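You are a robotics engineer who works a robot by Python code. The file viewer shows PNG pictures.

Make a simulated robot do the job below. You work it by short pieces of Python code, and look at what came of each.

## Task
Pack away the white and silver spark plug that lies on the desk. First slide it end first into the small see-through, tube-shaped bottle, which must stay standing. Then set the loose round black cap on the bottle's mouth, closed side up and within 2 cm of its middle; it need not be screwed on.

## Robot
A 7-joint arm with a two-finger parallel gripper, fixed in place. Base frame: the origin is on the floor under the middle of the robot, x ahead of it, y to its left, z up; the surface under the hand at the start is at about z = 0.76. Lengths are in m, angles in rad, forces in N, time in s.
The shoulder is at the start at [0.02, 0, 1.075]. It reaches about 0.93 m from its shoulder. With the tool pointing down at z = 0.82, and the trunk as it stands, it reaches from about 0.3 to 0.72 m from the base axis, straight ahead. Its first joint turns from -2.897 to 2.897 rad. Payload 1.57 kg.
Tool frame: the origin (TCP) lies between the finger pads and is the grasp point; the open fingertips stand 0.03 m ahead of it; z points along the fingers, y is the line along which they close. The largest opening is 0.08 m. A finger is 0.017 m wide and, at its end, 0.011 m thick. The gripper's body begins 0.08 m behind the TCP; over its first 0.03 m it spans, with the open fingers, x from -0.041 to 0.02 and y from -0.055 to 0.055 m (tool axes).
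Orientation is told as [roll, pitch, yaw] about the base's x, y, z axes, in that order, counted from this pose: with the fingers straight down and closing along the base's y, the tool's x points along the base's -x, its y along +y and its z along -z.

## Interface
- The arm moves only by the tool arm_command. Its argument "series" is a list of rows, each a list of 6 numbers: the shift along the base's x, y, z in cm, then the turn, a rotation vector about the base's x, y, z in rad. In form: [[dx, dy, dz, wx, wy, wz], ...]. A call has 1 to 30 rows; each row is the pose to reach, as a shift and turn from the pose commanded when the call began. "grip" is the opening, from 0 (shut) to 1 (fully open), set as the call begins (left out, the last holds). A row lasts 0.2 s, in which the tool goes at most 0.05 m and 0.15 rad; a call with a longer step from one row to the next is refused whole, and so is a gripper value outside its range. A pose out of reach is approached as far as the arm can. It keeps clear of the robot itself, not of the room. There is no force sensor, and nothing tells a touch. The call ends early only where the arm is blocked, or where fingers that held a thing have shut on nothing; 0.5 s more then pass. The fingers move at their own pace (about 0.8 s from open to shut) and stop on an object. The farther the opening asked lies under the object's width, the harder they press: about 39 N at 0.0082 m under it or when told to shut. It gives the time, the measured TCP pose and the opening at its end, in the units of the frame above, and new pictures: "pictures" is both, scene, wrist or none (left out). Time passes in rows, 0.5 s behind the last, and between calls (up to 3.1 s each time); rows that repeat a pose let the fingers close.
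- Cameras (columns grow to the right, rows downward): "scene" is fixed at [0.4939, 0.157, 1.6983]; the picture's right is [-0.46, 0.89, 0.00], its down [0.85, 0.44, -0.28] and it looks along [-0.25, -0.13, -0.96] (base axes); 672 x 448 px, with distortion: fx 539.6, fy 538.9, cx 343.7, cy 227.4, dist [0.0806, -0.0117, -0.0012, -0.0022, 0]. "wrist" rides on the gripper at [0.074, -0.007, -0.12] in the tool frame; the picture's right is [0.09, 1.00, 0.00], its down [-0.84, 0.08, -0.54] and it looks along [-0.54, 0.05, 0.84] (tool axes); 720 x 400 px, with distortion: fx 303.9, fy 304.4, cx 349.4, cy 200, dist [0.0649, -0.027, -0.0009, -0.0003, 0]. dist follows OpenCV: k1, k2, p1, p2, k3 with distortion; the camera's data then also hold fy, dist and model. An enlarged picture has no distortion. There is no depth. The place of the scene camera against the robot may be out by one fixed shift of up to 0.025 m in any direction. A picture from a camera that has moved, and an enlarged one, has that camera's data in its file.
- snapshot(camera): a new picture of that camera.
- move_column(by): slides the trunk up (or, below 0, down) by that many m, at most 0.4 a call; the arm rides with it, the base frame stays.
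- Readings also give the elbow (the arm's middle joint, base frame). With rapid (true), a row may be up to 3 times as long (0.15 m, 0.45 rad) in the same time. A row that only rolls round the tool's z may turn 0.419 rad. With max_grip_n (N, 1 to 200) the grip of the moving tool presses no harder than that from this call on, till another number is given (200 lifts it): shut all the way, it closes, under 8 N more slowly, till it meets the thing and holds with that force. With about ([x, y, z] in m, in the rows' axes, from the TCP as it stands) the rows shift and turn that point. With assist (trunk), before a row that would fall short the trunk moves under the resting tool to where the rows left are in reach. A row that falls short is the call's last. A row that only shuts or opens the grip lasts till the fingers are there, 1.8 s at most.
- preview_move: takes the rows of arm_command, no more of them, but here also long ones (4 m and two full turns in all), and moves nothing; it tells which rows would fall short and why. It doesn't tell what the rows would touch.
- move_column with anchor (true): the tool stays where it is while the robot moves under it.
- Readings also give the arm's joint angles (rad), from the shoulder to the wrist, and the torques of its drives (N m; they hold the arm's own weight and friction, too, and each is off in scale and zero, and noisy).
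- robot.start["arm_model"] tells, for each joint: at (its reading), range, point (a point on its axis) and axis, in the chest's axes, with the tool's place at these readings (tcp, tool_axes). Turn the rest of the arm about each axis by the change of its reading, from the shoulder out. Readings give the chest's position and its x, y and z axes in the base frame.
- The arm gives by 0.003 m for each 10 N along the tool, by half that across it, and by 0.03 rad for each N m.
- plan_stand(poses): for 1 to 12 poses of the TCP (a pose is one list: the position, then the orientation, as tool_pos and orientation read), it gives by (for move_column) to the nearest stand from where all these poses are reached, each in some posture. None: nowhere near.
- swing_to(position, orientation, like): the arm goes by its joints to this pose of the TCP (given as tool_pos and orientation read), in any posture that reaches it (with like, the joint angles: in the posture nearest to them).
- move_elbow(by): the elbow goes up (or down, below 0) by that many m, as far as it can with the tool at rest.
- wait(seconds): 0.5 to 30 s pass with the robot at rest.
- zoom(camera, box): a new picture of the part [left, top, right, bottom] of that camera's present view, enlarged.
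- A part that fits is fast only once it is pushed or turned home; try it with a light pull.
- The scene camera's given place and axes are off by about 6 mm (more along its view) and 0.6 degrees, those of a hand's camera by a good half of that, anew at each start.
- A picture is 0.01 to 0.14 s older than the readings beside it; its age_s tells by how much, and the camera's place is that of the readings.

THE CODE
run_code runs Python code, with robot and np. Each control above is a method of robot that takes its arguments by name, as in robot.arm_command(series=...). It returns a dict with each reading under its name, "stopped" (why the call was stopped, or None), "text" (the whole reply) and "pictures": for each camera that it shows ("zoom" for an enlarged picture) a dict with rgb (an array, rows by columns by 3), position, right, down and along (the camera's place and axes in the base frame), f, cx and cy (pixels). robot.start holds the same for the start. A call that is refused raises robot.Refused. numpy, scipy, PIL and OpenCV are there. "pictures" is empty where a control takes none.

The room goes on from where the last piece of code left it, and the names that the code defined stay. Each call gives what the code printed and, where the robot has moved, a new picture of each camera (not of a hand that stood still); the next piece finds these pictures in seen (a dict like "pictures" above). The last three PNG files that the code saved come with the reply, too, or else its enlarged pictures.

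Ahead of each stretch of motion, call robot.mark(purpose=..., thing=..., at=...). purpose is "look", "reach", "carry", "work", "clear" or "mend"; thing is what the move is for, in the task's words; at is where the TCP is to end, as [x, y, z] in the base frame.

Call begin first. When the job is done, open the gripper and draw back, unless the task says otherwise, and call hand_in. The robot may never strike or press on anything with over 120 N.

Request:
begin()

```text
The code runs in /workdir/runs/start0.
clock: 0.0
tool_pos: [0.4044, 0.1687, 1.0845]
orientation: [0.0, 0.001, 0.003]
finger_gap: 0.08
joint angles: [-0.374, 0.178, 0.047, 1.833, -0.009, 1.131, 0.424]
joint torques: [-0.85, -9.94, 0.74, -6.5, -0.12, -0.13, 0.12]
elbow: [0.1087, 0.0404, 1.4231]
trunk travel left (down, up): [-0.255, 0.225]
chest position: [-0.0002, -0.0002, 1.0743]
chest axes: [[1.0, 0.0, 0.0], [0.0, 1.0, 0.0], [0.0, 0.0, 1.0]]
at 0 s; pictures: scene, wrist
```

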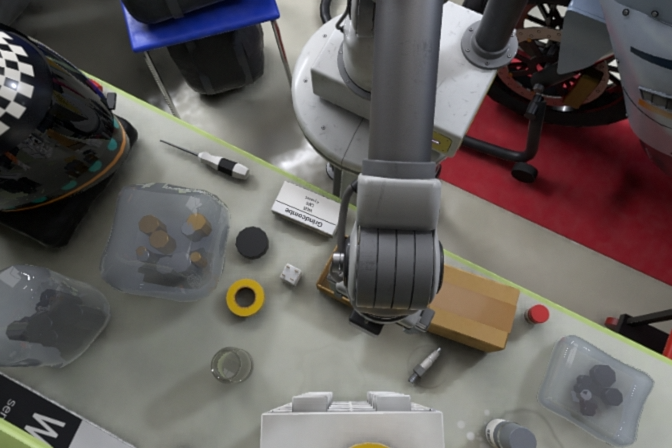

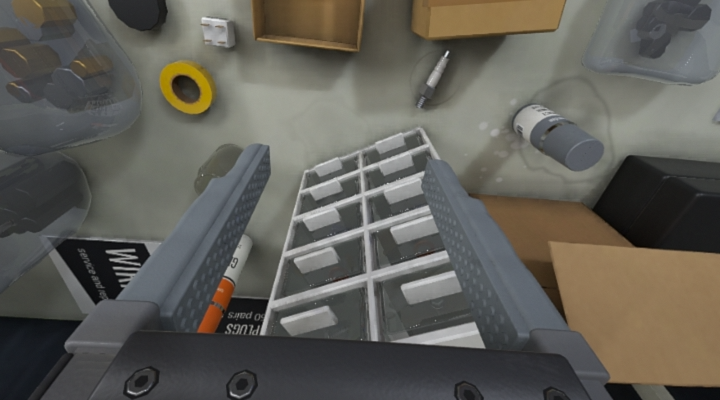

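```python
import pprint
s=robot.start
print({k:v for k,v in s.items() if k not in('pictures','text')})
for c,p in s['pictures'].items():
    print(c,{k:v for k,v in p.items() if k!='rgb'})
from PIL import Image
Z={}
Z['plug']=robot.zoom(camera='scene',box=[380,330,480,400])['pictures']['zoom']
Z['bot']=robot.zoom(camera='scene',box=[180,330,285,400])['pictures']['zoom']
Z['cap']=robot.zoom(camera='scene',box=[200,208,305,278])['pictures']['zoom']
for k,p in Z.items():
    print(k,p['rgb'].shape,{a:b for a,b in p.items() if a!='rgb'})
    Image.fromarray(p['rgb']).save(k+'.png')
```

```text
{'stopped': None, 'clock': 0.0, 'tool_pos': [0.4044, 0.1687, 1.0845], 'orientation': [0.0, 0.001, 0.003], 'finger_gap': 0.08, 'joint angles': [-0.374, 0.178, 0.047, 1.833, -0.009, 1.131, 0.424], 'joint torques': [-0.85, -9.94, 0.74, -6.5, -0.12, -0.13, 0.12], 'elbow': [0.1087, 0.0404, 1.4231], 'trunk travel left (down, up)': [-0.255, 0.225], 'chest position': [-0.0002, -0.0002, 1.0743], 'chest axes': [[1.0, 0.0, 0.0], [0.0, 1.0, 0.0], [0.0, 0.0, 1.0]], 'arm_model': {'at': [-0.3742, 0.1782, 0.04695, 1.83329, -0.00942, 1.13028, 0.42446], 'range': [[-2.86234, 2.86234], [-1.46608, 2.05949], [-2.56563, 2.56563], [0.03491, 2.56563], [-2.86234, 2.86234], [-2.00713, 2.00713], [-3.00197, 3.00197]], 'point': [[0.02, 0.0, -0.14], [0.02, 0.0, 0.0], [0.0378, 0.007, 0.1063], [0.1101, 0.0371, 0.3482], [0.2132, 0.0833, 0.3328], [0.4038, 0.1695, 0.2342], [0.4038, 0.1694, 0.1642]], 'axis': [[0.0, 0.0, -1.0], [-0.3655, 0.9308, 0.0], [0.165, 0.0648, 0.9842], [-0.4081, 0.9129, 0.0083], [0.8243, 0.3724, -0.4263], [-0.4118, 0.9113, -0.0002], [0.0002, -0.0001, -1.0]], 'slides': [False, False, False, False, False, False, False], 'tcp': [0.4038, 0.1694, 0.0092], 'tool_axes': [[-1.0, 0.0001, -0.0002], [0.0001,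 1.0, -0.0001], [0.0002, -0.0001, -1.0]]}}
scene {'position': array([0.4939, 0.157 , 1.6983]), 'right': array([-0.4588,  0.8885,  0.    ]), 'down': array([ 0.8538,  0.4409, -0.2767]), 'along': array([-0.2458, -0.1269, -0.961 ]), 'f': 539.6, 'cx': 343.7, 'cy': 227.4, 'fy': 538.9, 'dist': array([ 0.0806, -0.0117, -0.0012, -0.0022,  0.    ]), 'model': 'radial', 'age_s': 0.086}
wrist {'position': array([0.3312, 0.163 , 1.204 ]), 'right': array([-9.140e-02,  9.959e-01, -3.000e-04]), 'down': array([0.836 , 0.077 , 0.5432]), 'along': array([ 0.541 ,  0.0494, -0.8396]), 'f': 303.9, 'cx': 349.4, 'cy': 200.0, 'fy': 304.4, 'dist': array([ 0.0649, -0.027 , -0.0009, -0.0003,  0.    ]), 'model': 'radial', 'age_s': 0.019}
plug (448, 672, 3) {'position': array([0.4939, 0.157 , 1.6983]), 'right': array([-0.4588,  0.8885,  0.    ]), 'down': array([ 0.8538,  0.4409, -0.2767]), 'along': array([-0.2458, -0.1269, -0.961 ]), 'f': 3480.2, 'cx': -217.8, 'cy': -658.9, 'age_s': 0.086}
bot (448, 672, 3) {'position': array([0.4939, 0.157 , 1.6983]), 'right': array([-0.4588,  0.8885,  0.    ]), 'down': array([ 0.8538,  0.4409, -0.2767]), 'along': array([-0.2458, -0.1269, -0.961 ]), 'f': 3468.2, 'cx': 1042.6, 'cy': -654.1, 'age_s': 0.086}
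cap (448, 672, 3) {'position': array([0.4939, 0.157 , 1.6983]), 'right': array([-0.4588,  0.8885,  0.    ]), 'down': array([ 0.8538,  0.4409, -0.2767]), 'along': array([-0.2458, -0.1269, -0.961 ]), 'f': 3452.4, 'cx': 915.9, 'cy': 124.0, 'age_s': 0.086}
at 0 s; pictures: plug.png, bot.png, cap.png
```

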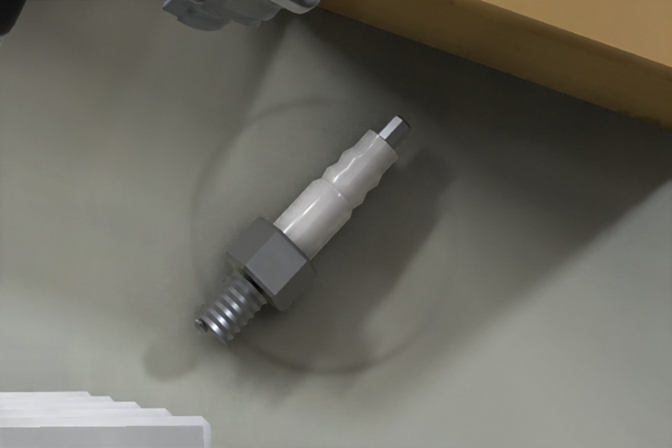

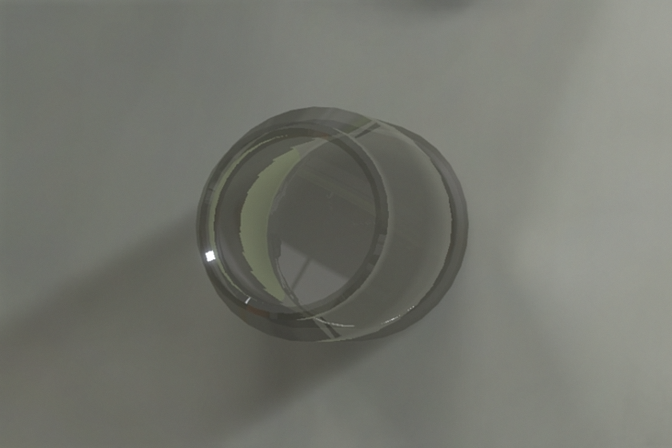

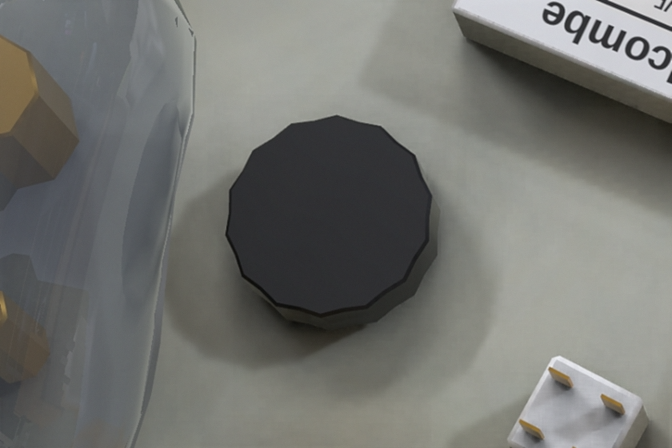

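```python
Z['wplug']=robot.zoom(camera='wrist',box=[370,40,505,115])['pictures']['zoom']
Z['wbot']=robot.zoom(camera='wrist',box=[160,130,295,205])['pictures']['zoom']
Z['wcap']=robot.zoom(camera='wrist',box=[90,0,306,120])['pictures']['zoom']
for k in ['wplug','wbot','wcap']:
    p=Z[k]
    print(k,p['rgb'].shape,{a:b for a,b in p.items() if a!='rgb'})
    Image.fromarray(p['rgb']).save(k+'.png')
```

```text
wplug (399, 720, 3) {'position': array([0.3312, 0.163 , 1.204 ]), 'right': array([-9.140e-02,  9.959e-01, -3.000e-04]), 'down': array([0.836 , 0.077 , 0.5432]), 'along': array([ 0.541 ,  0.0494, -0.8396]), 'f': 1641.4, 'cx': -107.6, 'cy': 848.0, 'age_s': 0.019}
wbot (399, 720, 3) {'position': array([0.3312, 0.163 , 1.204 ]), 'right': array([-9.140e-02,  9.959e-01, -3.000e-04]), 'down': array([0.836 , 0.077 , 0.5432]), 'along': array([ 0.541 ,  0.0494, -0.8396]), 'f': 1627.1, 'cx': 1001.1, 'cy': 372.0, 'age_s': 0.019}
wcap (399, 720, 3) {'position': array([0.3312, 0.163 , 1.204 ]), 'right': array([-9.140e-02,  9.959e-01, -3.000e-04]), 'down': array([0.836 , 0.077 , 0.5432]), 'along': array([ 0.541 ,  0.0494, -0.8396]), 'f': 1028.6, 'cx': 855.9, 'cy': 659.2, 'age_s': 0.019}
at 0 s; pictures: wplug.png, wbot.png, wcap.png
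```

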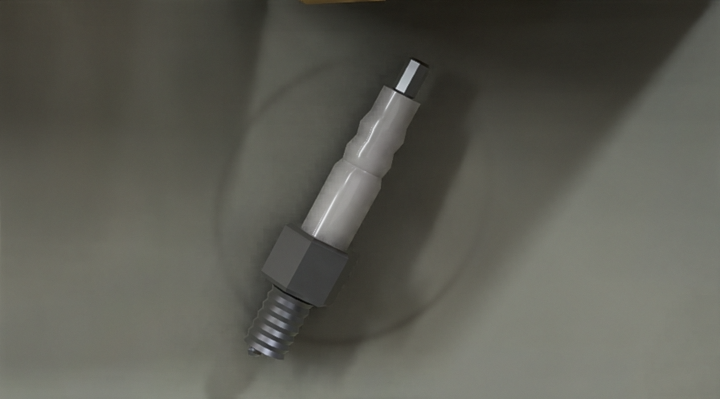

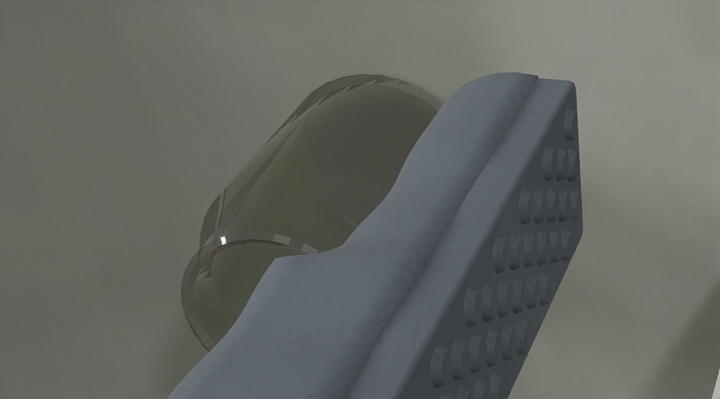

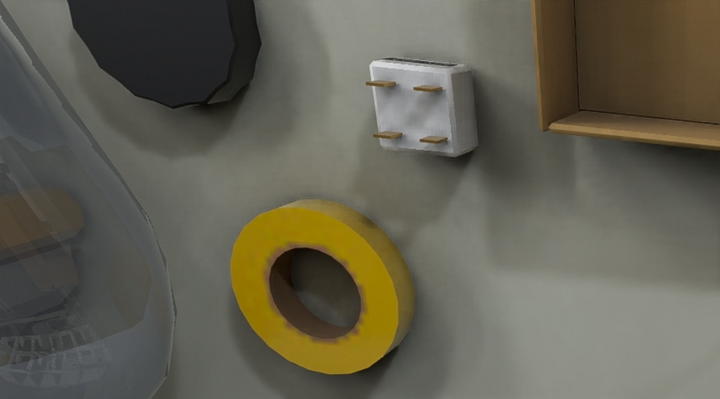

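```python
import cv2
from scipy.spatial.transform import Rotation as Rot
np.set_printoptions(precision=4,suppress=True)
def ray(p,u,v):
    if 'dist' in p and p['dist'] is not None:
        K=np.array([[p['f'],0,p['cx']],[0,p.get('fy',p['f']),p['cy']],[0,0,1]])
        x,y=cv2.undistortPoints(np.array([[[u,v]]],float),K,np.array(p['dist']))[0,0]
    else:
        x=(u-p['cx'])/p['f'];y=(v-p['cy'])/p['f']
    d=x*np.array(p['right'])+y*np.array(p['down'])+np.array(p['along'])
    return np.array(p['position']),d/np.linalg.norm(d)
def onz(p,u,v,z):
    o,d=ray(p,u,v);return o+d*(z-o[2])/d[2]
def tri(*rs):
    A=np.zeros((3,3));b=np.zeros(3)
    for o,d in rs:
        M=np.eye(3)-np.outer(d,d);A+=M;b+=M@o
    x=np.linalg.solve(A,b)
    return x,[float(np.linalg.norm(np.cross(x-o,d))) for o,d in rs]
def proj(p,X):
    X=np.atleast_2d(X)-np.array(p['position'])
    c=np.stack([X@p['right'],X@p['down'],X@p['along']],1)
    K=np.array([[p['f'],0,p['cx']],[0,p.get('fy',p['f']),p['cy']],[0,0,1]])
    d=np.array(p['dist']) if 'dist' in p else np.zeros(5)
    return cv2.projectPoints(c,np.zeros(3),np.zeros(3),K,d)[0][:,0]
S0=s['pictures']['scene'];W0=s['pictures']['wrist']
print('terminal',tri(ray(Z['plug'],403,121),ray(Z['wplug'],420,62)))
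print('thread end',tri(ray(Z['plug'],210,330),ray(Z['wplug'],265,352)))
print('ins end',tri(ray(Z['plug'],384,143),ray(Z['wplug'],402,94)))
for z in (0.76,0.77):
  print(z,onz(Z['plug'],403,121,z),onz(Z['wplug'],420,62,z),onz(Z['plug'],210,330,z),onz(Z['wplug'],265,352,z))
print('tape',tri(ray(S0,245,297),ray(Z['wcap'],315,292)), onz(S0,245,297,.778),onz(Z['wcap'],315,292,.778))
print('bottle base',onz(Z['bot'],360,228,.76),'top',[onz(Z['bot'],293,222,z) for z in (.82,.84,.86,.88)])
print('cap',onz(Z['cap'],329,215,.78), 208/3452*0.94)
print('glint',tri(ray(Z['bot'],210,256),ray(Z['wbot'],223,240)))
Z['full']=robot.zoom(camera='scene',box=[220,230,547,448])['pictures']['zoom']
Z['wfull']=robot.zoom(camera='wrist',box=[220,100,560,289])['pictures']['zoom']
```

```text
terminal (array([0.3734, 0.2737, 0.8213]), [0.006023259062404757, 0.006023259062404719])
thread end (array([0.4398, 0.2559, 0.8072]), [0.0072854534056514654, 0.007285453405651533])
ins end (array([0.3801, 0.2722, 0.8184]), [0.006084391385913126, 0.00608439138591317])
0.76 [0.3689 0.2766 0.76  ] [0.3761 0.2973 0.76  ] [0.4401 0.2541 0.76  ] [0.4496 0.2746 0.76  ]
0.77 [0.3702 0.2753 0.77  ] [0.3751 0.2943 0.77  ] [0.4407 0.2531 0.77  ] [0.4469 0.272  0.77  ]
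tape (array([ 0.4492, -0.053 ,  0.7716]), [0.006808859146441848, 0.00680885914644192]) [ 0.4454 -0.0571  0.778 ] [ 0.451  -0.0439  0.778 ]
bottle base [ 0.55   -0.0155  0.76  ] top [array([ 0.5527, -0.0198,  0.82  ]), array([ 0.5514, -0.0158,  0.84  ]), array([ 0.55  , -0.0118,  0.86  ]), array([ 0.5487, -0.0078,  0.88  ])]
cap [ 0.3561 -0.0956  0.78  ] 0.0566396292004635
glint (array([ 0.5716, -0.0392,  0.7927]), [0.0005824629864669396, 0.0005824629864669247])
at 0 s; pictures: 008_zoom.png, 009_zoom.png
```

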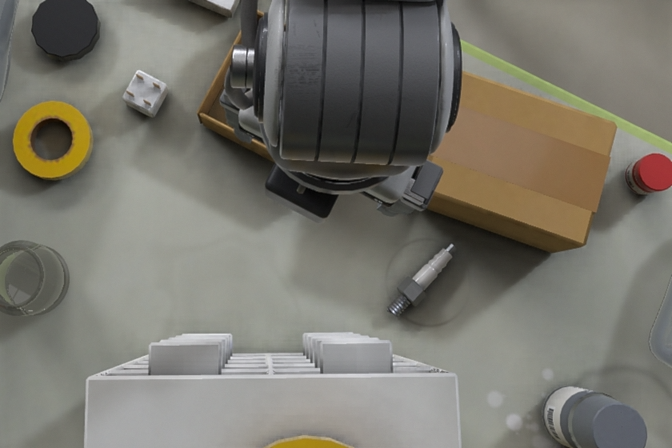

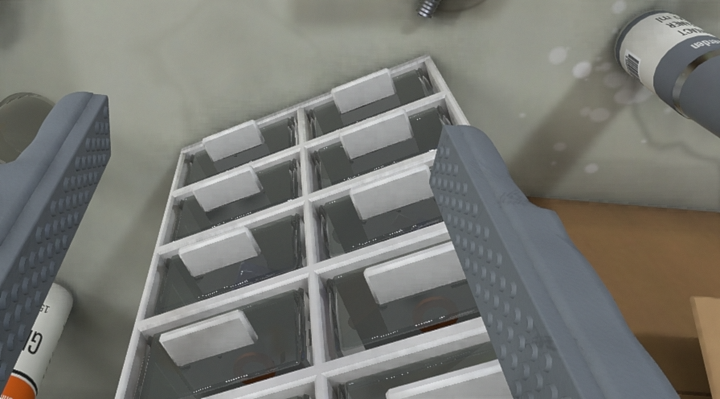

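```python
Z['wbox']=robot.zoom(camera='wrist',box=[395,0,585,105])['pictures']['zoom']
Z['sbox']=robot.zoom(camera='scene',box=[400,255,560,362])['pictures']['zoom']
Z['srel']=robot.zoom(camera='scene',box=[215,235,355,328])['pictures']['zoom']
```

```text
at 0 s; pictures: 010_zoom.png, 011_zoom.png, 012_zoom.png
```

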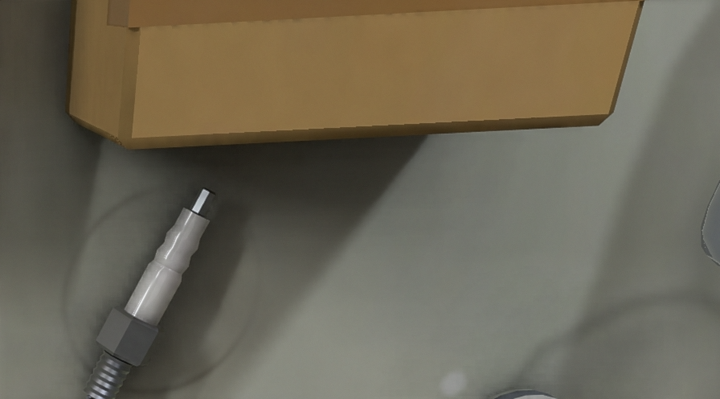

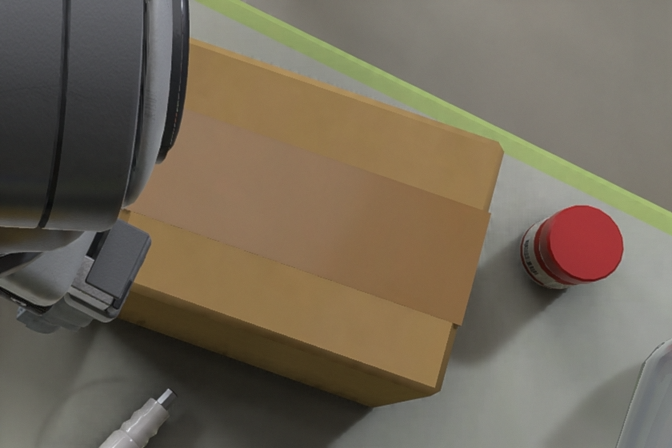

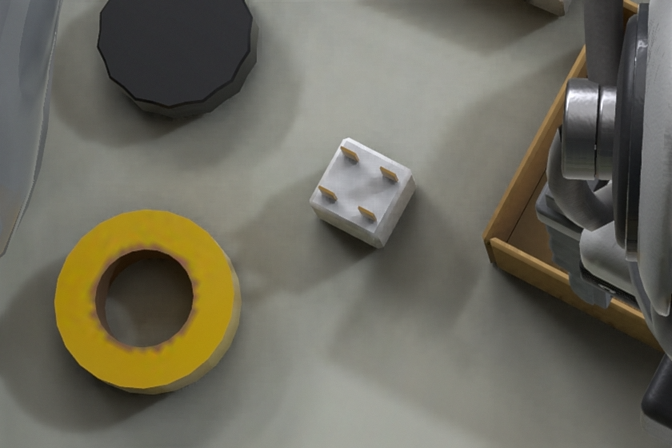

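```python
def height(p,base,top,z0=.76):
    b=onz(p,*base,z0); x,e=tri((b,np.array([0,0,1.])),ray(p,*top)); return b,x,e
print('carton',height(Z['sbox'],(370,405),(440,392)))
print('carton w',onz(Z['wbox'],70,115,.76),[onz(Z['wbox'],125,147,z) for z in (.83,.85,.87)])
print('cab base w',onz(Z['wfull'],181,150,.76),onz(Z['wfull'],430,56,.76))
print('cab base s',onz(Z['full'],147,357,.76),onz(Z['full'],392,354,.76))
print('cab top s',height(Z['full'],(147,357),(87,378)),height(Z['full'],(392,354),(457,374)))
from scipy.optimize import least_squares
pairs=[((Z['plug'],403,121),(Z['wplug'],420,62),.77),((Z['plug'],210,330),(Z['wplug'],265,352),.77),
((Z['srel'],145,299),(Z['wcap'],315,292),None),((Z['srel'],486,240),(Z['wcap'],543,129),None),
((Z['sbox'],437,389),(Z['wbox'],608,115),None),((Z['sbox'],462,324),(Z['wbox'],645,1),None),
((Z['srel'],348,151),(Z['wcap'],376,83),None),((Z['srel'],366,212),(Z['wcap'],430,140),None)]
def res(x):
    r=[]
    R=Rot.from_rotvec(x[3:6])
    for a,b,z in pairs:
        o,d=ray(*a);o=o+x[:3];d=R.apply(d);o2,d2=ray(*b)
        n=np.cross(d,d2);n/=np.linalg.norm(n)
        r.append((o-o2)@n/.0007)
        if z: r.append((tri((o,d),(o2,d2))[0][2]-z)/.005)
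    return np.r_[r,x[:3]/.015,x[3:]/.01]
sol=least_squares(res,np.zeros(6));print(sol.x,sol.fun)
def sray(p,u,v):
    o,d=ray(p,u,v);return o+sol.x[:3],Rot.from_rotvec(sol.x[3:]).apply(d)
def sonz(p,u,v,z):
    o,d=sray(p,u,v);return o+d*(z-o[2])/d[2]
for a,b,z in pairs: print(tri(sray(*a),ray(*b)))
print('bottle',sonz(Z['bot'],360,228,.76),[sonz(Z['bot'],293,222,z) for z in (.84,.86,.88)])
print('cap',sonz(Z['cap'],329,215,.78))
print('cab',sonz(Z['full'],147,357,.76),sonz(Z['full'],392,354,.76))
```

```text
carton (array([0.3369, 0.3495, 0.76  ]), array([0.3372, 0.3498, 0.8586]), [0.0003954764949521648, 0.0003954764949523449])
carton w [0.3579 0.245  0.76  ] [array([0.3602, 0.2492, 0.83  ]), array([0.3586, 0.2446, 0.85  ]), array([0.3571, 0.24  , 0.87  ])]
cab base w [0.5687 0.1102 0.76  ] [0.4776 0.2851 0.76  ]
cab base s [0.5608 0.0949 0.76  ] [0.4689 0.2679 0.76  ]
cab top s (array([0.5608, 0.0949, 0.76  ]), array([0.5606, 0.0946, 1.0916]), [0.000343077963448923, 0.00034307796344910176]) (array([0.4689, 0.2679, 0.76  ]), array([0.4695, 0.268 , 1.06  ]), [0.000602233732408706, 0.0006022337324087288])
[ 0.0044  0.0114  0.0116  0.0054 -0.0013 -0.0077] [ 0.0507 -0.0541  0.8219  0.4403 -0.2619 -0.8761  0.6906 -1.2581  0.3821
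  0.0777  0.2945  0.7597  0.7723  0.5387 -0.1314 -0.7712]
(array([0.3752, 0.2943, 0.7697]), [1.7751850669675424e-05, 1.7751850669488613e-05])
(array([0.4464, 0.2712, 0.7722]), [0.0002876797419840455, 0.00028767974198408425])
(array([ 0.4493, -0.0408,  0.7842]), [9.165002356704762e-05, 9.165002356710629e-05])
(array([0.3794, 0.0612, 0.8141]), [0.00030661955257935624, 0.00030661955257940855])
(array([0.3397, 0.3712, 0.8484]), [0.0002416987687829104, 0.00024169876878297618])
(array([0.3135, 0.3706, 0.8465]), [0.00044033028555467697, 0.0004403302855547615])
(array([0.3718, 0.0013, 0.8009]), [0.0001337356679019298, 0.0001337356679018834])
(array([0.388 , 0.0173, 0.8003]), [2.7205252802361392e-05, 2.7205252802279393e-05])
bottle [ 0.555  -0.0014  0.76  ] [array([ 0.5563, -0.0023,  0.84  ]), array([0.555 , 0.0016, 0.86  ]), array([0.5537, 0.0055, 0.88  ])]
cap [ 0.3583 -0.0809  0.78  ]
cab [0.5668 0.1101 0.76  ] [0.4751 0.286  0.76  ]
at 0 s; pictures: none, as the robot has not moved
```

```python
Z['hand']=robot.zoom(camera='scene',box=[290,205,500,345])['pictures']['zoom']
Z['fl0']=robot.zoom(camera='wrist',box=[200,130,320,197])['pictures']['zoom']
Z['fr0']=robot.zoom(camera='wrist',box=[385,145,505,212])['pictures']['zoom']
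def Rtool(o): return Rot.from_euler('xyz',o).as_matrix()@np.diag([-1.,1,-1])
R0=Rtool(s['orientation']);P0=np.array(s['tool_pos'])
for k,y in (('fl0',-.04),('fr0',.04)):
    print(k,proj(Z[k],[P0+R0@np.array([x,y,.03]) for x in (.0085,0,-.0085)]))
```

```text
fl0 [[429.4845  76.4262]
 [434.0451 164.9693]
 [438.3558 248.6587]]
fr0 [[237.8478  61.9785]
 [217.4917 146.4458]
 [198.2266 226.3858]]
at 0 s; pictures: 013_zoom.png, 014_zoom.png, 015_zoom.png
```

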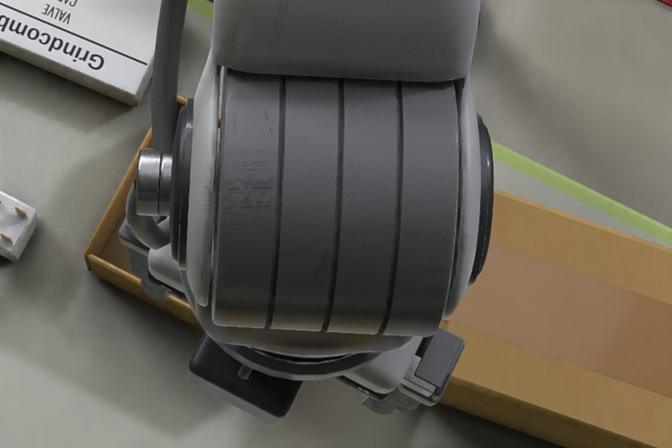

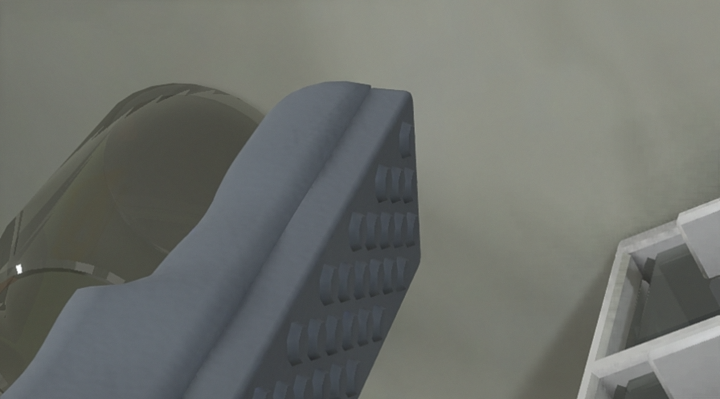

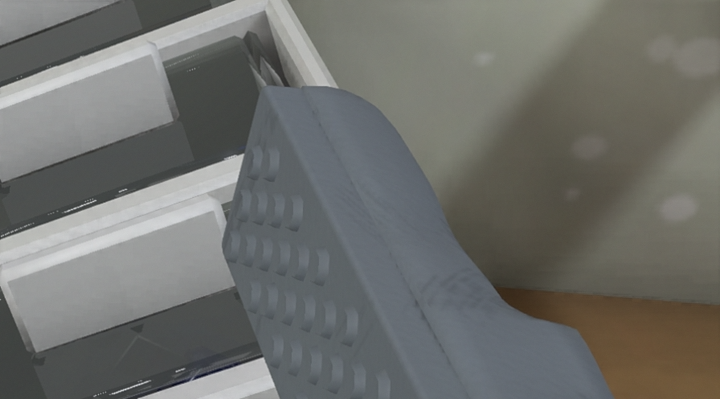

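```python
for z in (1.17,1.2,1.23): print(z,sonz(Z['hand'],190,378,z)-P0,sonz(Z['hand'],278,424,z)-P0,sonz(Z['hand'],440,402,z)-P0,sonz(Z['hand'],300,380,z)-P0)
print('wrist',sonz(Z['hand'],330,333,1.31)-P0,sonz(Z['hand'],490,200,1.31)-P0,sonz(Z['hand'],135,185,1.31)-P0,sonz(Z['hand'],445,325,1.31)-P0)
print('handles',[sonz(Z['full'],u,v,1.04) for u,v in((150,344),(218,344),(322,343),(391,342))])
print('handles low',[onz(Z['wfull'],u,v,.795) for u,v in((202,140),(255,120),(331,90),(388,68))])
def frame(z,y):
    z=np.array(z,float);z/=np.linalg.norm(z);y=np.array(y,float);y=y-z*(y@z);y/=np.linalg.norm(y)
    return np.stack([np.cross(y,z),y,z],1)
def ori(R): return Rot.from_matrix(R@np.diag([-1.,1,-1])).as_euler('xyz')
T=np.array([.3752,.2943]);E=np.array([.4466,.2716]);a=np.r_[(E-T)/np.linalg.norm(E-T),0];print(a,np.linalg.norm(E-T))
up=np.array([0,0,1.])
th=np.radians(10)
Rg=frame(a*np.sin(th)-up*np.cos(th),np.cross(up,a));print(ori(Rg))
am=s['arm_model']
def fk(q,chest=np.array([0,0,1.0743]),allp=False):
    Rm=np.eye(3);t=np.zeros(3);pts=[]
    for i in range(7):
        p=np.array(am['point'][i]);ax=np.array(am['axis'][i]);ax=ax/np.linalg.norm(ax)
        pts.append(Rm@p+t+chest)
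        Ri=Rot.from_rotvec(ax*(q[i]-am['at'][i])).as_matrix()
        t=t+Rm@(p-Ri@p);Rm=Rm@Ri
    P=Rm@np.array(am['tcp'])+t+chest;R=Rm@np.array(am['tool_axes']).T
    return (P,R,pts) if allp else (P,R)
def row(P,R,Pf,Rf): return list((np.array(P)-Pf)*100)+list(Rot.from_matrix(R@Rf.T).as_rotvec())
Pg=np.r_[T+a[:2]*.02,.77]-Rg[:,2]*.023
for psi in (30,60,75,90):
    ps=np.radians(psi);h=np.array([np.cos(ps),np.sin(ps),0]);t2=np.radians(20)
    Rr=frame(h*np.cos(t2)-up*np.sin(t2),np.cross(h,up))
    Pr=np.array([.555,0,.875])-Rr[:,2]*.023
    rows=[row(Pg+up*.1,Rg,P0,R0),row(Pg,Rg,P0,R0),row(Pg+up*.12,Rg,P0,R0),row(Pr+up*.08,Rr,P0,R0),row(Pr,Rr,P0,R0)]
    print(psi,Rr[:,0],robot.preview_move(series=rows)['text'])
```

```text
1.17 [ 0.0415 -0.0183  0.0855] [0.0417 0.0121 0.0855] [0.0132 0.0537 0.0855] [0.0266 0.0123 0.0855]
1.2 [ 0.0444 -0.0173  0.1155] [0.0446 0.0114 0.1155] [0.0176 0.0507 0.1155] [0.0304 0.0116 0.1155]
1.23 [ 0.0473 -0.0163  0.1455] [0.0475 0.0107 0.1455] [0.0221 0.0477 0.1455] [0.0341 0.0109 0.1455]
wrist [0.0313 0.0105 0.2255] [-0.014   0.0308  0.2255] [ 0.0207 -0.0455  0.2255] [0.0176 0.0334 0.2255]
handles [array([0.5396, 0.1254, 1.04  ]), array([0.522 , 0.1602, 1.04  ]), array([0.4946, 0.213 , 1.04  ]), array([0.4763, 0.2481, 1.04  ])]
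handles low [array([0.5407, 0.129 , 0.795 ]), array([0.522, 0.165, 0.795]), array([0.4953, 0.2143, 0.795 ]), array([0.4766, 0.2496, 0.795 ])]
[ 0.953 -0.303  0.   ] 0.0749216257164779
[ 0.     -0.1745 -0.3078]
30 [0.2962 0.171  0.9397] every row is in reach
60 [0.171  0.2962 0.9397] every row is in reach
75 [0.0885 0.3304 0.9397] every row is in reach
90 [0.     0.342  0.9397] every row is in reach
at 0 s; pictures: scene, wrist
```

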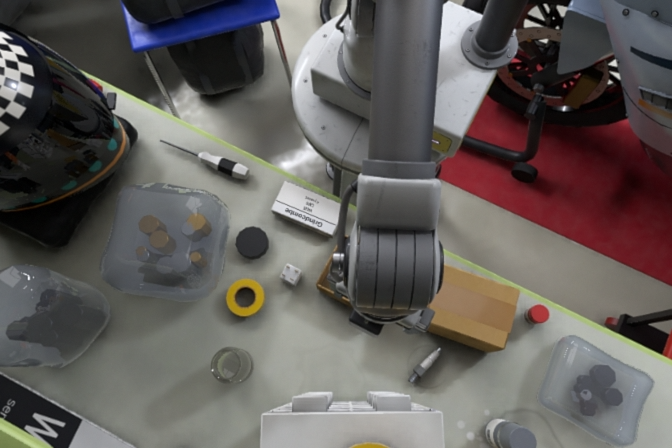

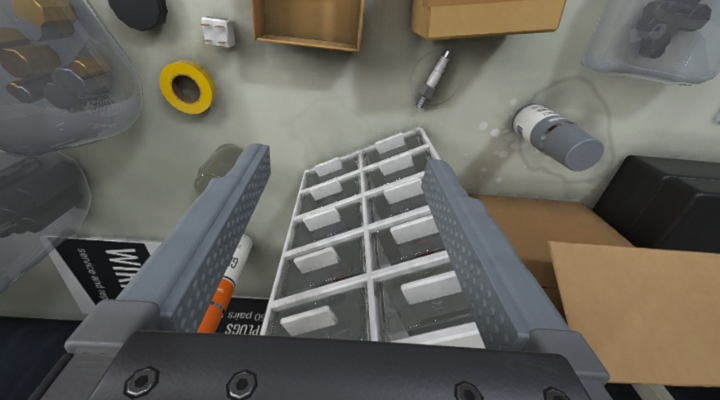

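```python
def ontoolplane(p,u,v,P,R,ax,val):
    o,d=ray(p,u,v);o=R.T@(o-P);d=R.T@d;return o+d*(val-o[ax])/d[ax]
for uv in ((268,145),(270,173),(163,318),(196,330),(130,305)): print('L',uv,ontoolplane(W0,*uv,P0,R0,1,-.0415))
for uv in ((429,160),(422,187),(530,335),(487,348)): print('R',uv,ontoolplane(W0,*uv,P0,R0,1,.042))
c1=np.array([.3586,.2446]);c2=onz(Z['wbox'],600,125,.848)[:2];print(c2)
n=np.array([(c2-c1)[1],-(c2-c1)[0]]);n/=np.linalg.norm(n)
for thd in (0,5,8,10):
  for g in (.02,.024):
    t=np.radians(thd);R=frame(a*np.sin(t)-up*np.cos(t),np.cross(up,a));P=np.r_[T+a[:2]*g,.77]-R[:,2]*.023
    q=P+R@np.array([.011,-.031,-.062]);print(thd,g,q,(q[:2]-c1)@n)
```

```text
L (268, 145) [ 0.0084 -0.0415  0.0269]
L (270, 173) [-0.0079 -0.0415  0.0273]
L (163, 318) [ 0.0102 -0.0415 -0.0756]
L (196, 330) [-0.0082 -0.0415 -0.0661]
L (130, 305) [ 0.0224 -0.0415 -0.0817]
R (429, 160) [0.008  0.042  0.0258]
R (422, 187) [-0.0085  0.042   0.0259]
R (530, 335) [ 0.0118  0.042  -0.0758]
R (487, 348) [-0.0081  0.042  -0.067 ]
[0.342  0.3706]
0 0.02 [0.3744 0.262  0.855 ] 0.017928291903832494
0 0.024 [0.3782 0.2608 0.855 ] 0.02154905650694818
5 0.02 [0.3674 0.2643 0.8537] 0.011260310084226786
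5 0.024 [0.3712 0.2631 0.8537] 0.01488107468734242
8 0.02 [0.3632 0.2656 0.8526] 0.00731704169212053
8 0.024 [0.367  0.2644 0.8526] 0.010937806295236163
10 0.02 [0.3605 0.2665 0.8518] 0.004718855196000358
10 0.024 [0.3643 0.2652 0.8518] 0.008339619799115992
at 0 s; pictures: none, as the robot has not moved
```

```python
from scipy.interpolate import CubicSpline
cmd={'P':P0.copy(),'R':R0.copy()}
def ease(t): return t*t*(3-2*t)
def bez(pts,t):
    pts=[np.array(p,float) for p in pts]
    while len(pts)>1: pts=[(1-t)*p+t*q for p,q in zip(pts[:-1],pts[1:])]
    return pts[0]
def path(P,R=None,ctrl=(),n=10,rs=(0,1)):
    R=cmd['R'] if R is None else R
    w=Rot.from_matrix(R@cmd['R'].T).as_rotvec();out=[]
    for i in range(1,n+1):
        t=i/n;u=ease(np.clip((t-rs[0])/(rs[1]-rs[0]),0,1))
        out.append((bez([cmd['P'],*ctrl,P],ease(t)),Rot.from_rotvec(w*u).as_matrix()@cmd['R']))
    return out
def rowsof(ps): return [[float(v) for v in row(P,R,cmd['P'],cmd['R'])] for P,R in ps]
def run(ps,**kw):
    global last
    r=robot.arm_command(series=rowsof(ps),**kw);last=r
    cmd['P'],cmd['R']=np.array(ps[-1][0]),ps[-1][1]
    print(r['text']);print('aim',cmd['P'],ori(cmd['R']),'stopped',r['stopped'])
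    return r
th=np.radians(5)
Rg=frame(a*np.sin(th)-up*np.cos(th),np.cross(up,a))
Pg=np.r_[T+a[:2]*.021,.77]-Rg[:,2]*.023
Ph=Pg+np.array([.004,0,.09])
robot.mark(purpose='reach',thing='spark plug',at=[float(v) for v in Pg])
r=run(path(Ph,Rg,ctrl=[Ph+np.array([0,-.01,.13])],n=11),grip=0.45)
```

```text
clock: 2.8
tool_pos: [0.3967, 0.2887, 0.8822]
orientation: [0.002, -0.086, -0.311]
finger_gap: 0.0354
joint angles: [-0.682, 0.59, 0.007, 1.895, -0.129, 0.611, 1.103]
joint torques: [-0.47, -14.14, 0.75, -5.35, -0.15, -0.28, 0.06]
elbow: [0.1969, 0.1455, 1.3564]
joints allow a turn about the tool's z of: [2.793, -4.887]
trunk travel left (down, up): [-0.255, 0.225]
chest position: [-0.0002, -0.0002, 1.0743]
chest axes: [[1.0, 0.0, 0.0], [0.0, 1.0, 0.0], [0.0, 0.0, 1.0]]
aim [0.3973 0.2885 0.8829] [ 0.     -0.0873 -0.3078] stopped None
at 3 s; pictures: scene, wrist
```

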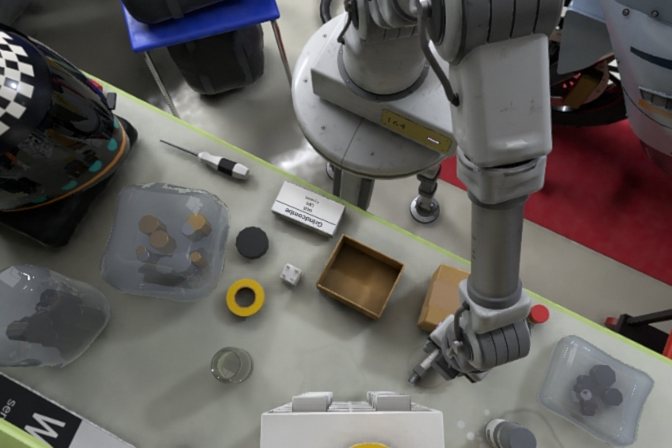

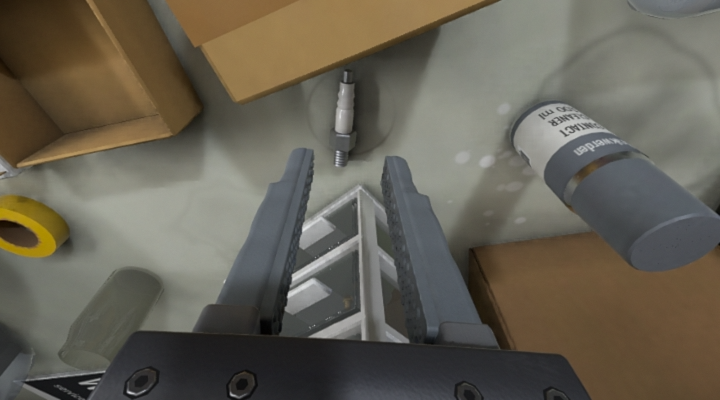

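```python
W1=seen['wrist'];P1=np.array(r['tool_pos']);R1=Rtool(r['orientation'])
Z['p1']=robot.zoom(camera='wrist',box=[240,58,456,178])['pictures']['zoom']
Z['b1']=robot.zoom(camera='wrist',box=[10,258,226,378])['pictures']['zoom']
Z['f1']=robot.zoom(camera='wrist',box=[275,135,419,215])['pictures']['zoom']
```

```text
at 3 s; pictures: 023_zoom.png, 024_zoom.png, 025_zoom.png
```

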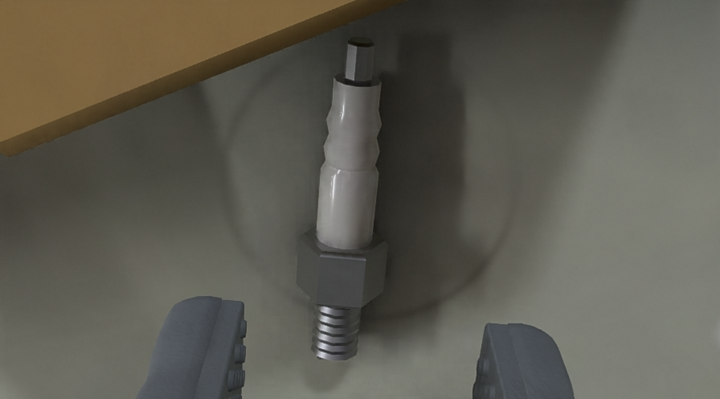

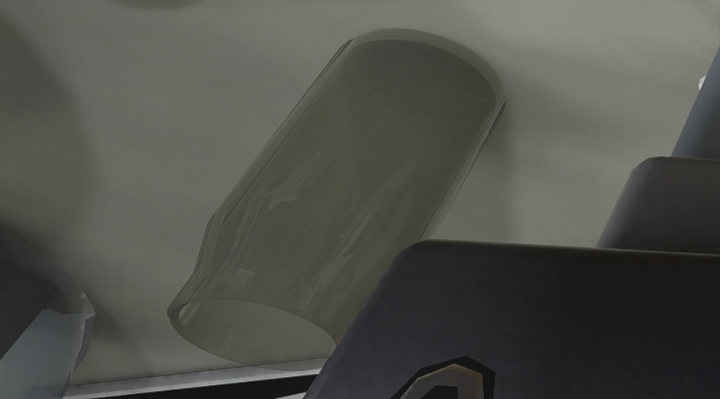

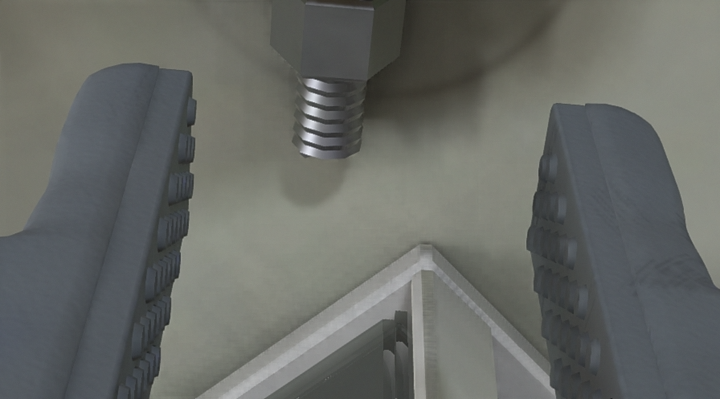

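```python
POSE={}
for k in ('wplug','wbot','wcap','wfull','wbox','fl0','fr0'): POSE[k]=(P0,R0)
for k in ('p1','b1','f1'): POSE[k]=(P1,R1)
Z['W0']=W0;Z['W1']=W1;Z['S0']=S0;POSE['W0']=(P0,R0);POSE['W1']=(P1,R1)
def cam(k,x):
    p=dict(Z[k])
    if k in POSE:
        R=POSE[k][1];sh=R@x[0:3];Rc=Rot.from_rotvec(R@x[3:6]).as_matrix()
    else:
        sh=x[6:9];Rc=Rot.from_rotvec(x[9:12]).as_matrix()
    p['position']=np.array(p['position'])+sh
    for n_ in('right','down','along'):p[n_]=Rc@np.array(p[n_])
    return p
OBS={'term':[('wplug',420,62),('p1',361,43),('plug',403,121)],
'ins':[('wplug',402,94),('p1',358,80),('plug',384,143)],
'h1':[('wplug',311,238),('p1',320,255),('plug',276,230)],
'h2':[('wplug',349,256),('p1',367,257),('plug',308,261)],
'h3':[('wplug',324,306),('p1',363,306),('plug',275,296)],
'h4':[('wplug',286,288),('p1',318,304),('plug',245,266)],
'cab':[('wfull',430,56),('f1',426,244)],
'cart':[('wbox',131,138),('W1',234,100)],
'tape':[('srel',145,299),('wcap',315,292),('W1',15,234)],
'tray':[('srel',486,240),('wcap',543,129),('W1',17,166)],
'c2':[('sbox',437,389),('wbox',608,115)],
'r1':[('srel',348,151),('wcap',376,83)],'r2':[('srel',366,212),('wcap',430,140)]}
FING=[('fl0',411,91,.0085,-1,.08),('fl0',420,258,-.0085,-1,.08),('fr0',262,87,.0085,1,.08),('fr0',222,250,-.0085,1,.08),('f1',191,71,.0085,-1,.0354),('f1',554,104,.0085,1,.0354)]
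def sig(k):
    f0=304 if k in POSE else 540
    return max(1.2,.45*Z[k]['f']/f0)
def ba():
    names=list(OBS)
    def res(x):
        r=[x[0:3]/.0025,x[3:6]/.005,x[6:9]/.014,x[9:12]/.008,[(x[12]-.0012)/.0007,(x[13]-.0295)/.001,(x[14]-1)/.1]]
        for i,n_ in enumerate(names):
            X=x[15+3*i:18+3*i]
            for k,u,v in OBS[n_]: r.append((proj(cam(k,x),X)[0]-[u,v])/sig(k))
        for k,u,v,fx,sg,g in FING:
            P,R=POSE[k];X=P+R@np.array([fx*x[14],sg*(g/2+x[12]),x[13]])
            r.append((proj(cam(k,x),X)[0]-[u,v])/sig(k))
        return np.concatenate(r)
    x0=np.r_[np.zeros(6),sol.x,.0012,.0295,1]
    x0=np.r_[x0,np.concatenate([tri(*[ray(cam(k,x0),u,v) for k,u,v in OBS[n_]])[0] for n_ in names])]
    o=least_squares(res,x0,loss='soft_l1',x_scale='jac')
    sd=np.sqrt(np.diag(np.linalg.inv(o.jac.T@o.jac)))
    print(o.x[:15],'\n',sd[:15],np.sqrt(np.mean(o.fun**2)),np.abs(o.fun).max())
    X={n_:o.x[15+3*i:18+3*i] for i,n_ in enumerate(names)}
    for i,n_ in enumerate(names):print(n_,X[n_],sd[15+3*i:18+3*i])
    return o.x[:15],X
cx,X=ba()
print('thread end',onz(cam('p1',cx),335,352,X['term'][2]))
print('bottle base',tri(ray(cam('b1',cx),424,75),ray(cam('bot',cx),360,228)))
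print('bottle mouth',tri(ray(cam('b1',cx),254,333),ray(cam('bot',cx),293,222)))
```

```text
[-0.0002  0.0001  0.0014  0.0048  0.0045 -0.0057  0.0038  0.0123  0.0108
  0.0035 -0.0003  0.0008  0.0015  0.0294  0.9861] 
 [0.001  0.0007 0.0019 0.0039 0.0028 0.0037 0.0063 0.0076 0.0035 0.0079
 0.0068 0.0048 0.0005 0.001  0.0241] 0.5896709928808523 2.59261481478561
term [0.3726 0.2923 0.7688] [0.0012 0.0006 0.0032]
ins [0.3799 0.2901 0.7684] [0.0012 0.0006 0.0031]
h1 [0.4138 0.2737 0.7772] [0.0013 0.0007 0.0026]
h2 [0.4169 0.2842 0.7766] [0.0013 0.0007 0.0027]
h3 [0.4291 0.2806 0.7768] [0.0013 0.0007 0.0026]
h4 [0.4259 0.2702 0.7773] [0.0013 0.0008 0.0025]
cab [0.4725 0.2818 0.7621] [0.0021 0.0008 0.0033]
cart [0.3538 0.2431 0.8522] [0.0011 0.0007 0.0024]
tape [ 0.4492 -0.0428  0.7817] [0.0015 0.0015 0.0022]
tray [0.3784 0.0587 0.8097] [0.0013 0.0011 0.002 ]
c2 [0.3368 0.3688 0.8476] [0.0012 0.0015 0.0039]
r1 [ 0.3713 -0.0011  0.7979] [0.0015 0.0017 0.0042]
r2 [0.3875 0.0151 0.7974] [0.0014 0.0016 0.0041]
thread end [0.4446 0.2698 0.7688]
bottle base (array([ 0.5551, -0.0014,  0.7605]), [0.0003588258594631192, 0.00035882585946308654])
bottle mouth (array([ 0.5554, -0.0002,  0.852 ]), [4.444029116601005e-05, 4.444029116608352e-05])
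at 3 s; pictures: none, as the robot has not moved
```

```python
cmd['P']=cmd['P']+np.array([-.0005,.0002,-.0006]);cmd['R']=Rot.from_rotvec([0,0,-.003]).as_matrix()@cmd['R']
T=X['term'][:2];E=np.array([.4446,.2698]);a=np.r_[(E-T)/np.linalg.norm(E-T),0]
Rg=frame(a*np.sin(th)-up*np.cos(th),np.cross(up,a))
Pg=np.r_[T+a[:2]*.0205,.7685]-Rg[:,2]*.0235
print(Pg)
robot.mark(purpose='reach',thing='spark plug',at=[float(v) for v in Pg])
r=run(path(Pg,Rg,n=7))
Z['g0']=robot.zoom(camera='wrist',box=[240,100,456,220])['pictures']['zoom']
Z['sg0']=robot.zoom(camera='scene',box=[380,310,500,390])['pictures']['zoom']
```

```text
[0.3902 0.2868 0.7919]
clock: 4.5
tool_pos: [0.3903, 0.2876, 0.7912]
orientation: [0.002, -0.085, -0.301]
finger_gap: 0.0354
joint angles: [-0.712, 0.782, -0.019, 1.906, -0.143, 0.41, 1.129]
joint torques: [-1.12, -15.99, 0.24, -3.89, -0.14, -0.25, 0.12]
elbow: [0.2318, 0.182, 1.3067]
joints allow a turn about the tool's z of: [2.967, -4.887]
trunk travel left (down, up): [-0.255, 0.225]
chest position: [-0.0002, -0.0001, 1.0743]
chest axes: [[1.0, 0.0, 0.0], [0.0, 1.0, -0.0001], [0.0, 0.0001, 1.0]]
aim [0.3902 0.2868 0.7919] [-0.     -0.0873 -0.3028] stopped None
at 4 s; pictures: scene, wrist, 027_zoom.png, 028_zoom.png
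```

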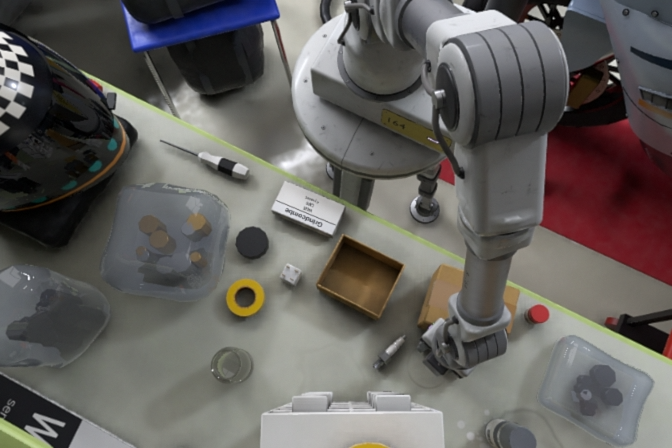

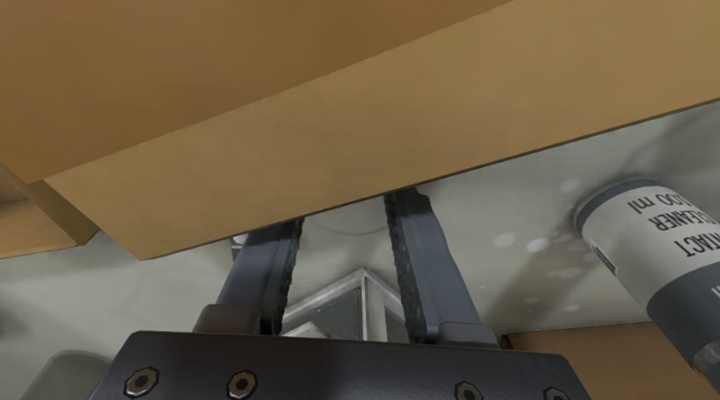

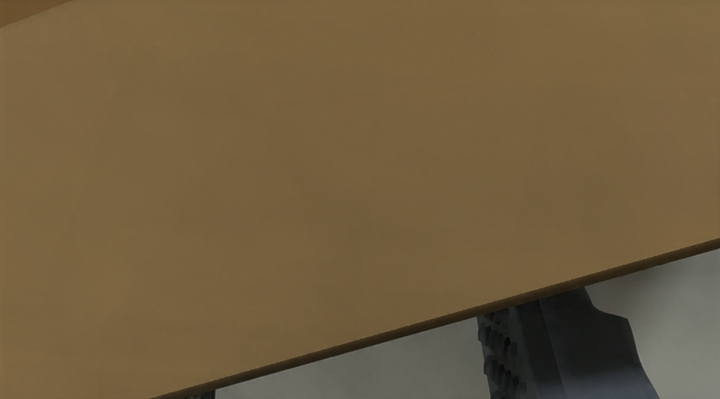

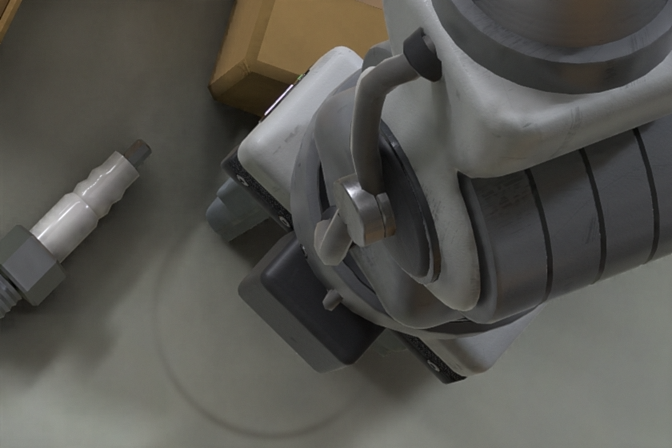

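```python
W2=seen['wrist'];P2=np.array(r['tool_pos']);R2=Rtool(r['orientation']);Z['W2']=W2;POSE['W2']=(P2,R2)
print('carton corner predicted',proj(cam('W2',cx),X['cart']),'cab',proj(cam('W2',cx),X['cab']))
Z['plug2']=robot.zoom(camera='scene',box=[338,318,443,388])['pictures']['zoom']
Z['wide2']=robot.zoom(camera='scene',box=[300,220,570,400])['pictures']['zoom']
S2=robot.snapshot(camera='scene')['pictures']['scene']
d=np.abs(S2['rgb'].astype(int)-S0['rgb'].astype(int)).max(2)
Image.fromarray(Z['plug2']['rgb']).save('a.png');Image.fromarray(Z['wide2']['rgb']).save('b.png')
Image.fromarray(np.clip(d*4,0,255).astype('uint8')).save('c.png')
```

```text
carton corner predicted [[139.0145 252.8597]] cab [[365.6136 264.3526]]
at 4 s; pictures: a.png, b.png, c.png
```

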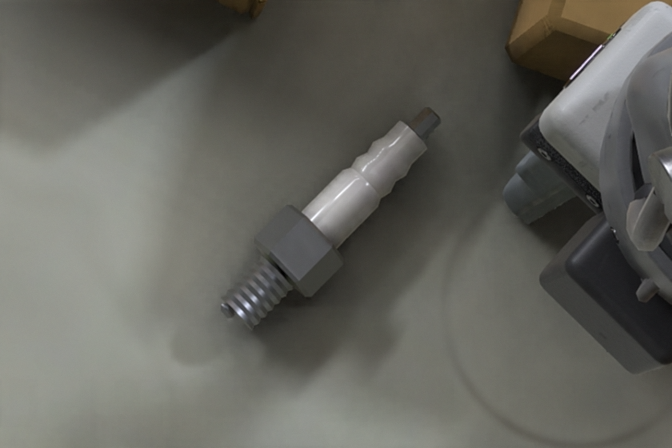

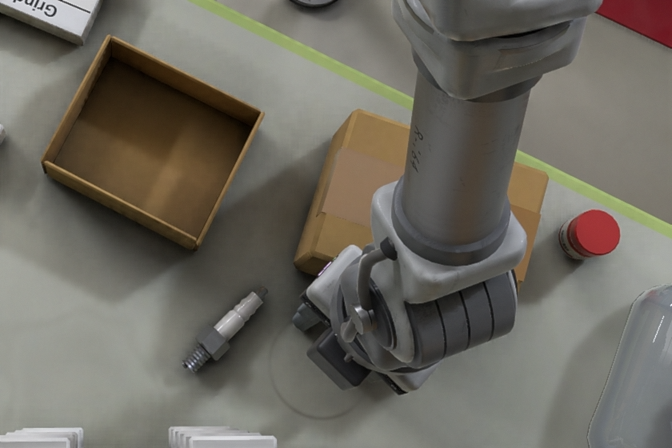

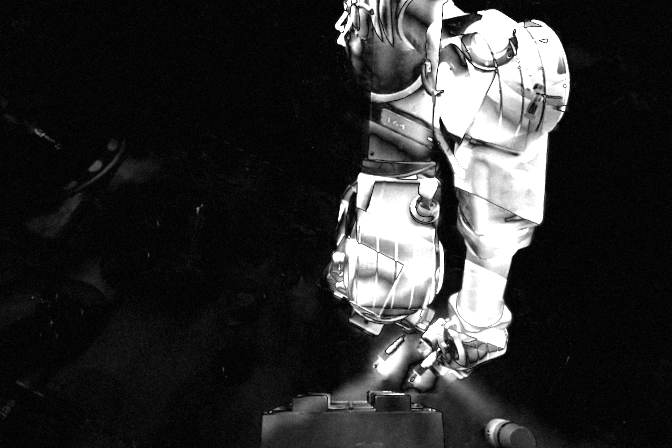

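```python
c=cam('plug2',cx)
T2=onz(c,432,114,.7685);I2=onz(c,413,135,.7685);E2=onz(c,236,318,.7685)
c=cam('plug',cx)
print(T2,I2,E2,'old',onz(c,403,121,.7685),onz(c,210,330,.7685))
a=(E2-T2)/np.linalg.norm(E2-T2);print(a,np.degrees(np.arctan2(a[1],a[0])))
Rg=frame(a*np.sin(th)-up*np.cos(th),np.cross(up,a))
Pg=T2+a*.0205-Rg[:,2]*.024
print(Pg)
assert abs(Pg[0]-.385)<.02 and abs(Pg[1]-.215)<.02
robot.mark(purpose='mend',thing='spark plug',at=[float(v) for v in Pg])
Ps=cmd['P'].copy()
ps=path(Pg,Rg,ctrl=[Ps+up*.03,Ps+up*.055,Pg+up*.06,Pg+up*.035],n=12,rs=(.2,.8))
for p_,_ in ps:print(p_)
r=run(ps)
Z['g1']=robot.zoom(camera='wrist',box=[240,120,456,240])['pictures']['zoom']
```

```text
[0.3801 0.2306 0.7685] [0.3874 0.2285 0.7685] [0.4514 0.2076 0.7685] old [0.3725 0.2924 0.7685] [0.444  0.2699 0.7685]
[ 0.9517 -0.3069  0.    ] -17.87541384748943
[0.3976 0.225  0.7924]
[0.3902 0.2868 0.7948]
[0.3902 0.2866 0.8027]
[0.3904 0.285  0.8136]
[0.391  0.2798 0.825 ]
[0.3922 0.2697 0.8341]
[0.3939 0.2559 0.8383]
[0.3955 0.2421 0.8361]
[0.3968 0.232  0.8282]
[0.3974 0.2268 0.8166]
[0.3976 0.2252 0.8047]
[0.3976 0.225  0.7958]
[0.3976 0.225  0.7924]
clock: 7.2
tool_pos: [0.3953, 0.227, 0.7911]
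orientation: [-0.001, -0.092, -0.31]
finger_gap: 0.0354
joint angles: [-0.606, 0.733, -0.033, 2.023, -0.154, 0.332, 1.033]
joint torques: [-1.18, -14.64, 0.38, -3.48, -0.15, -0.27, 0.12]
elbow: [0.2382, 0.1489, 1.3187]
joints allow a turn about the tool's z of: [3.142, -4.887]
trunk travel left (down, up): [-0.255, 0.225]
chest position: [-0.0002, -0.0002, 1.0743]
chest axes: [[1.0, 0.0, 0.0], [0.0, 1.0, 0.0], [0.0, 0.0, 1.0]]
aim [0.3976 0.225  0.7924] [ 0.     -0.0873 -0.312 ] stopped None
at 7 s; pictures: scene, wrist, 034_zoom.png
```

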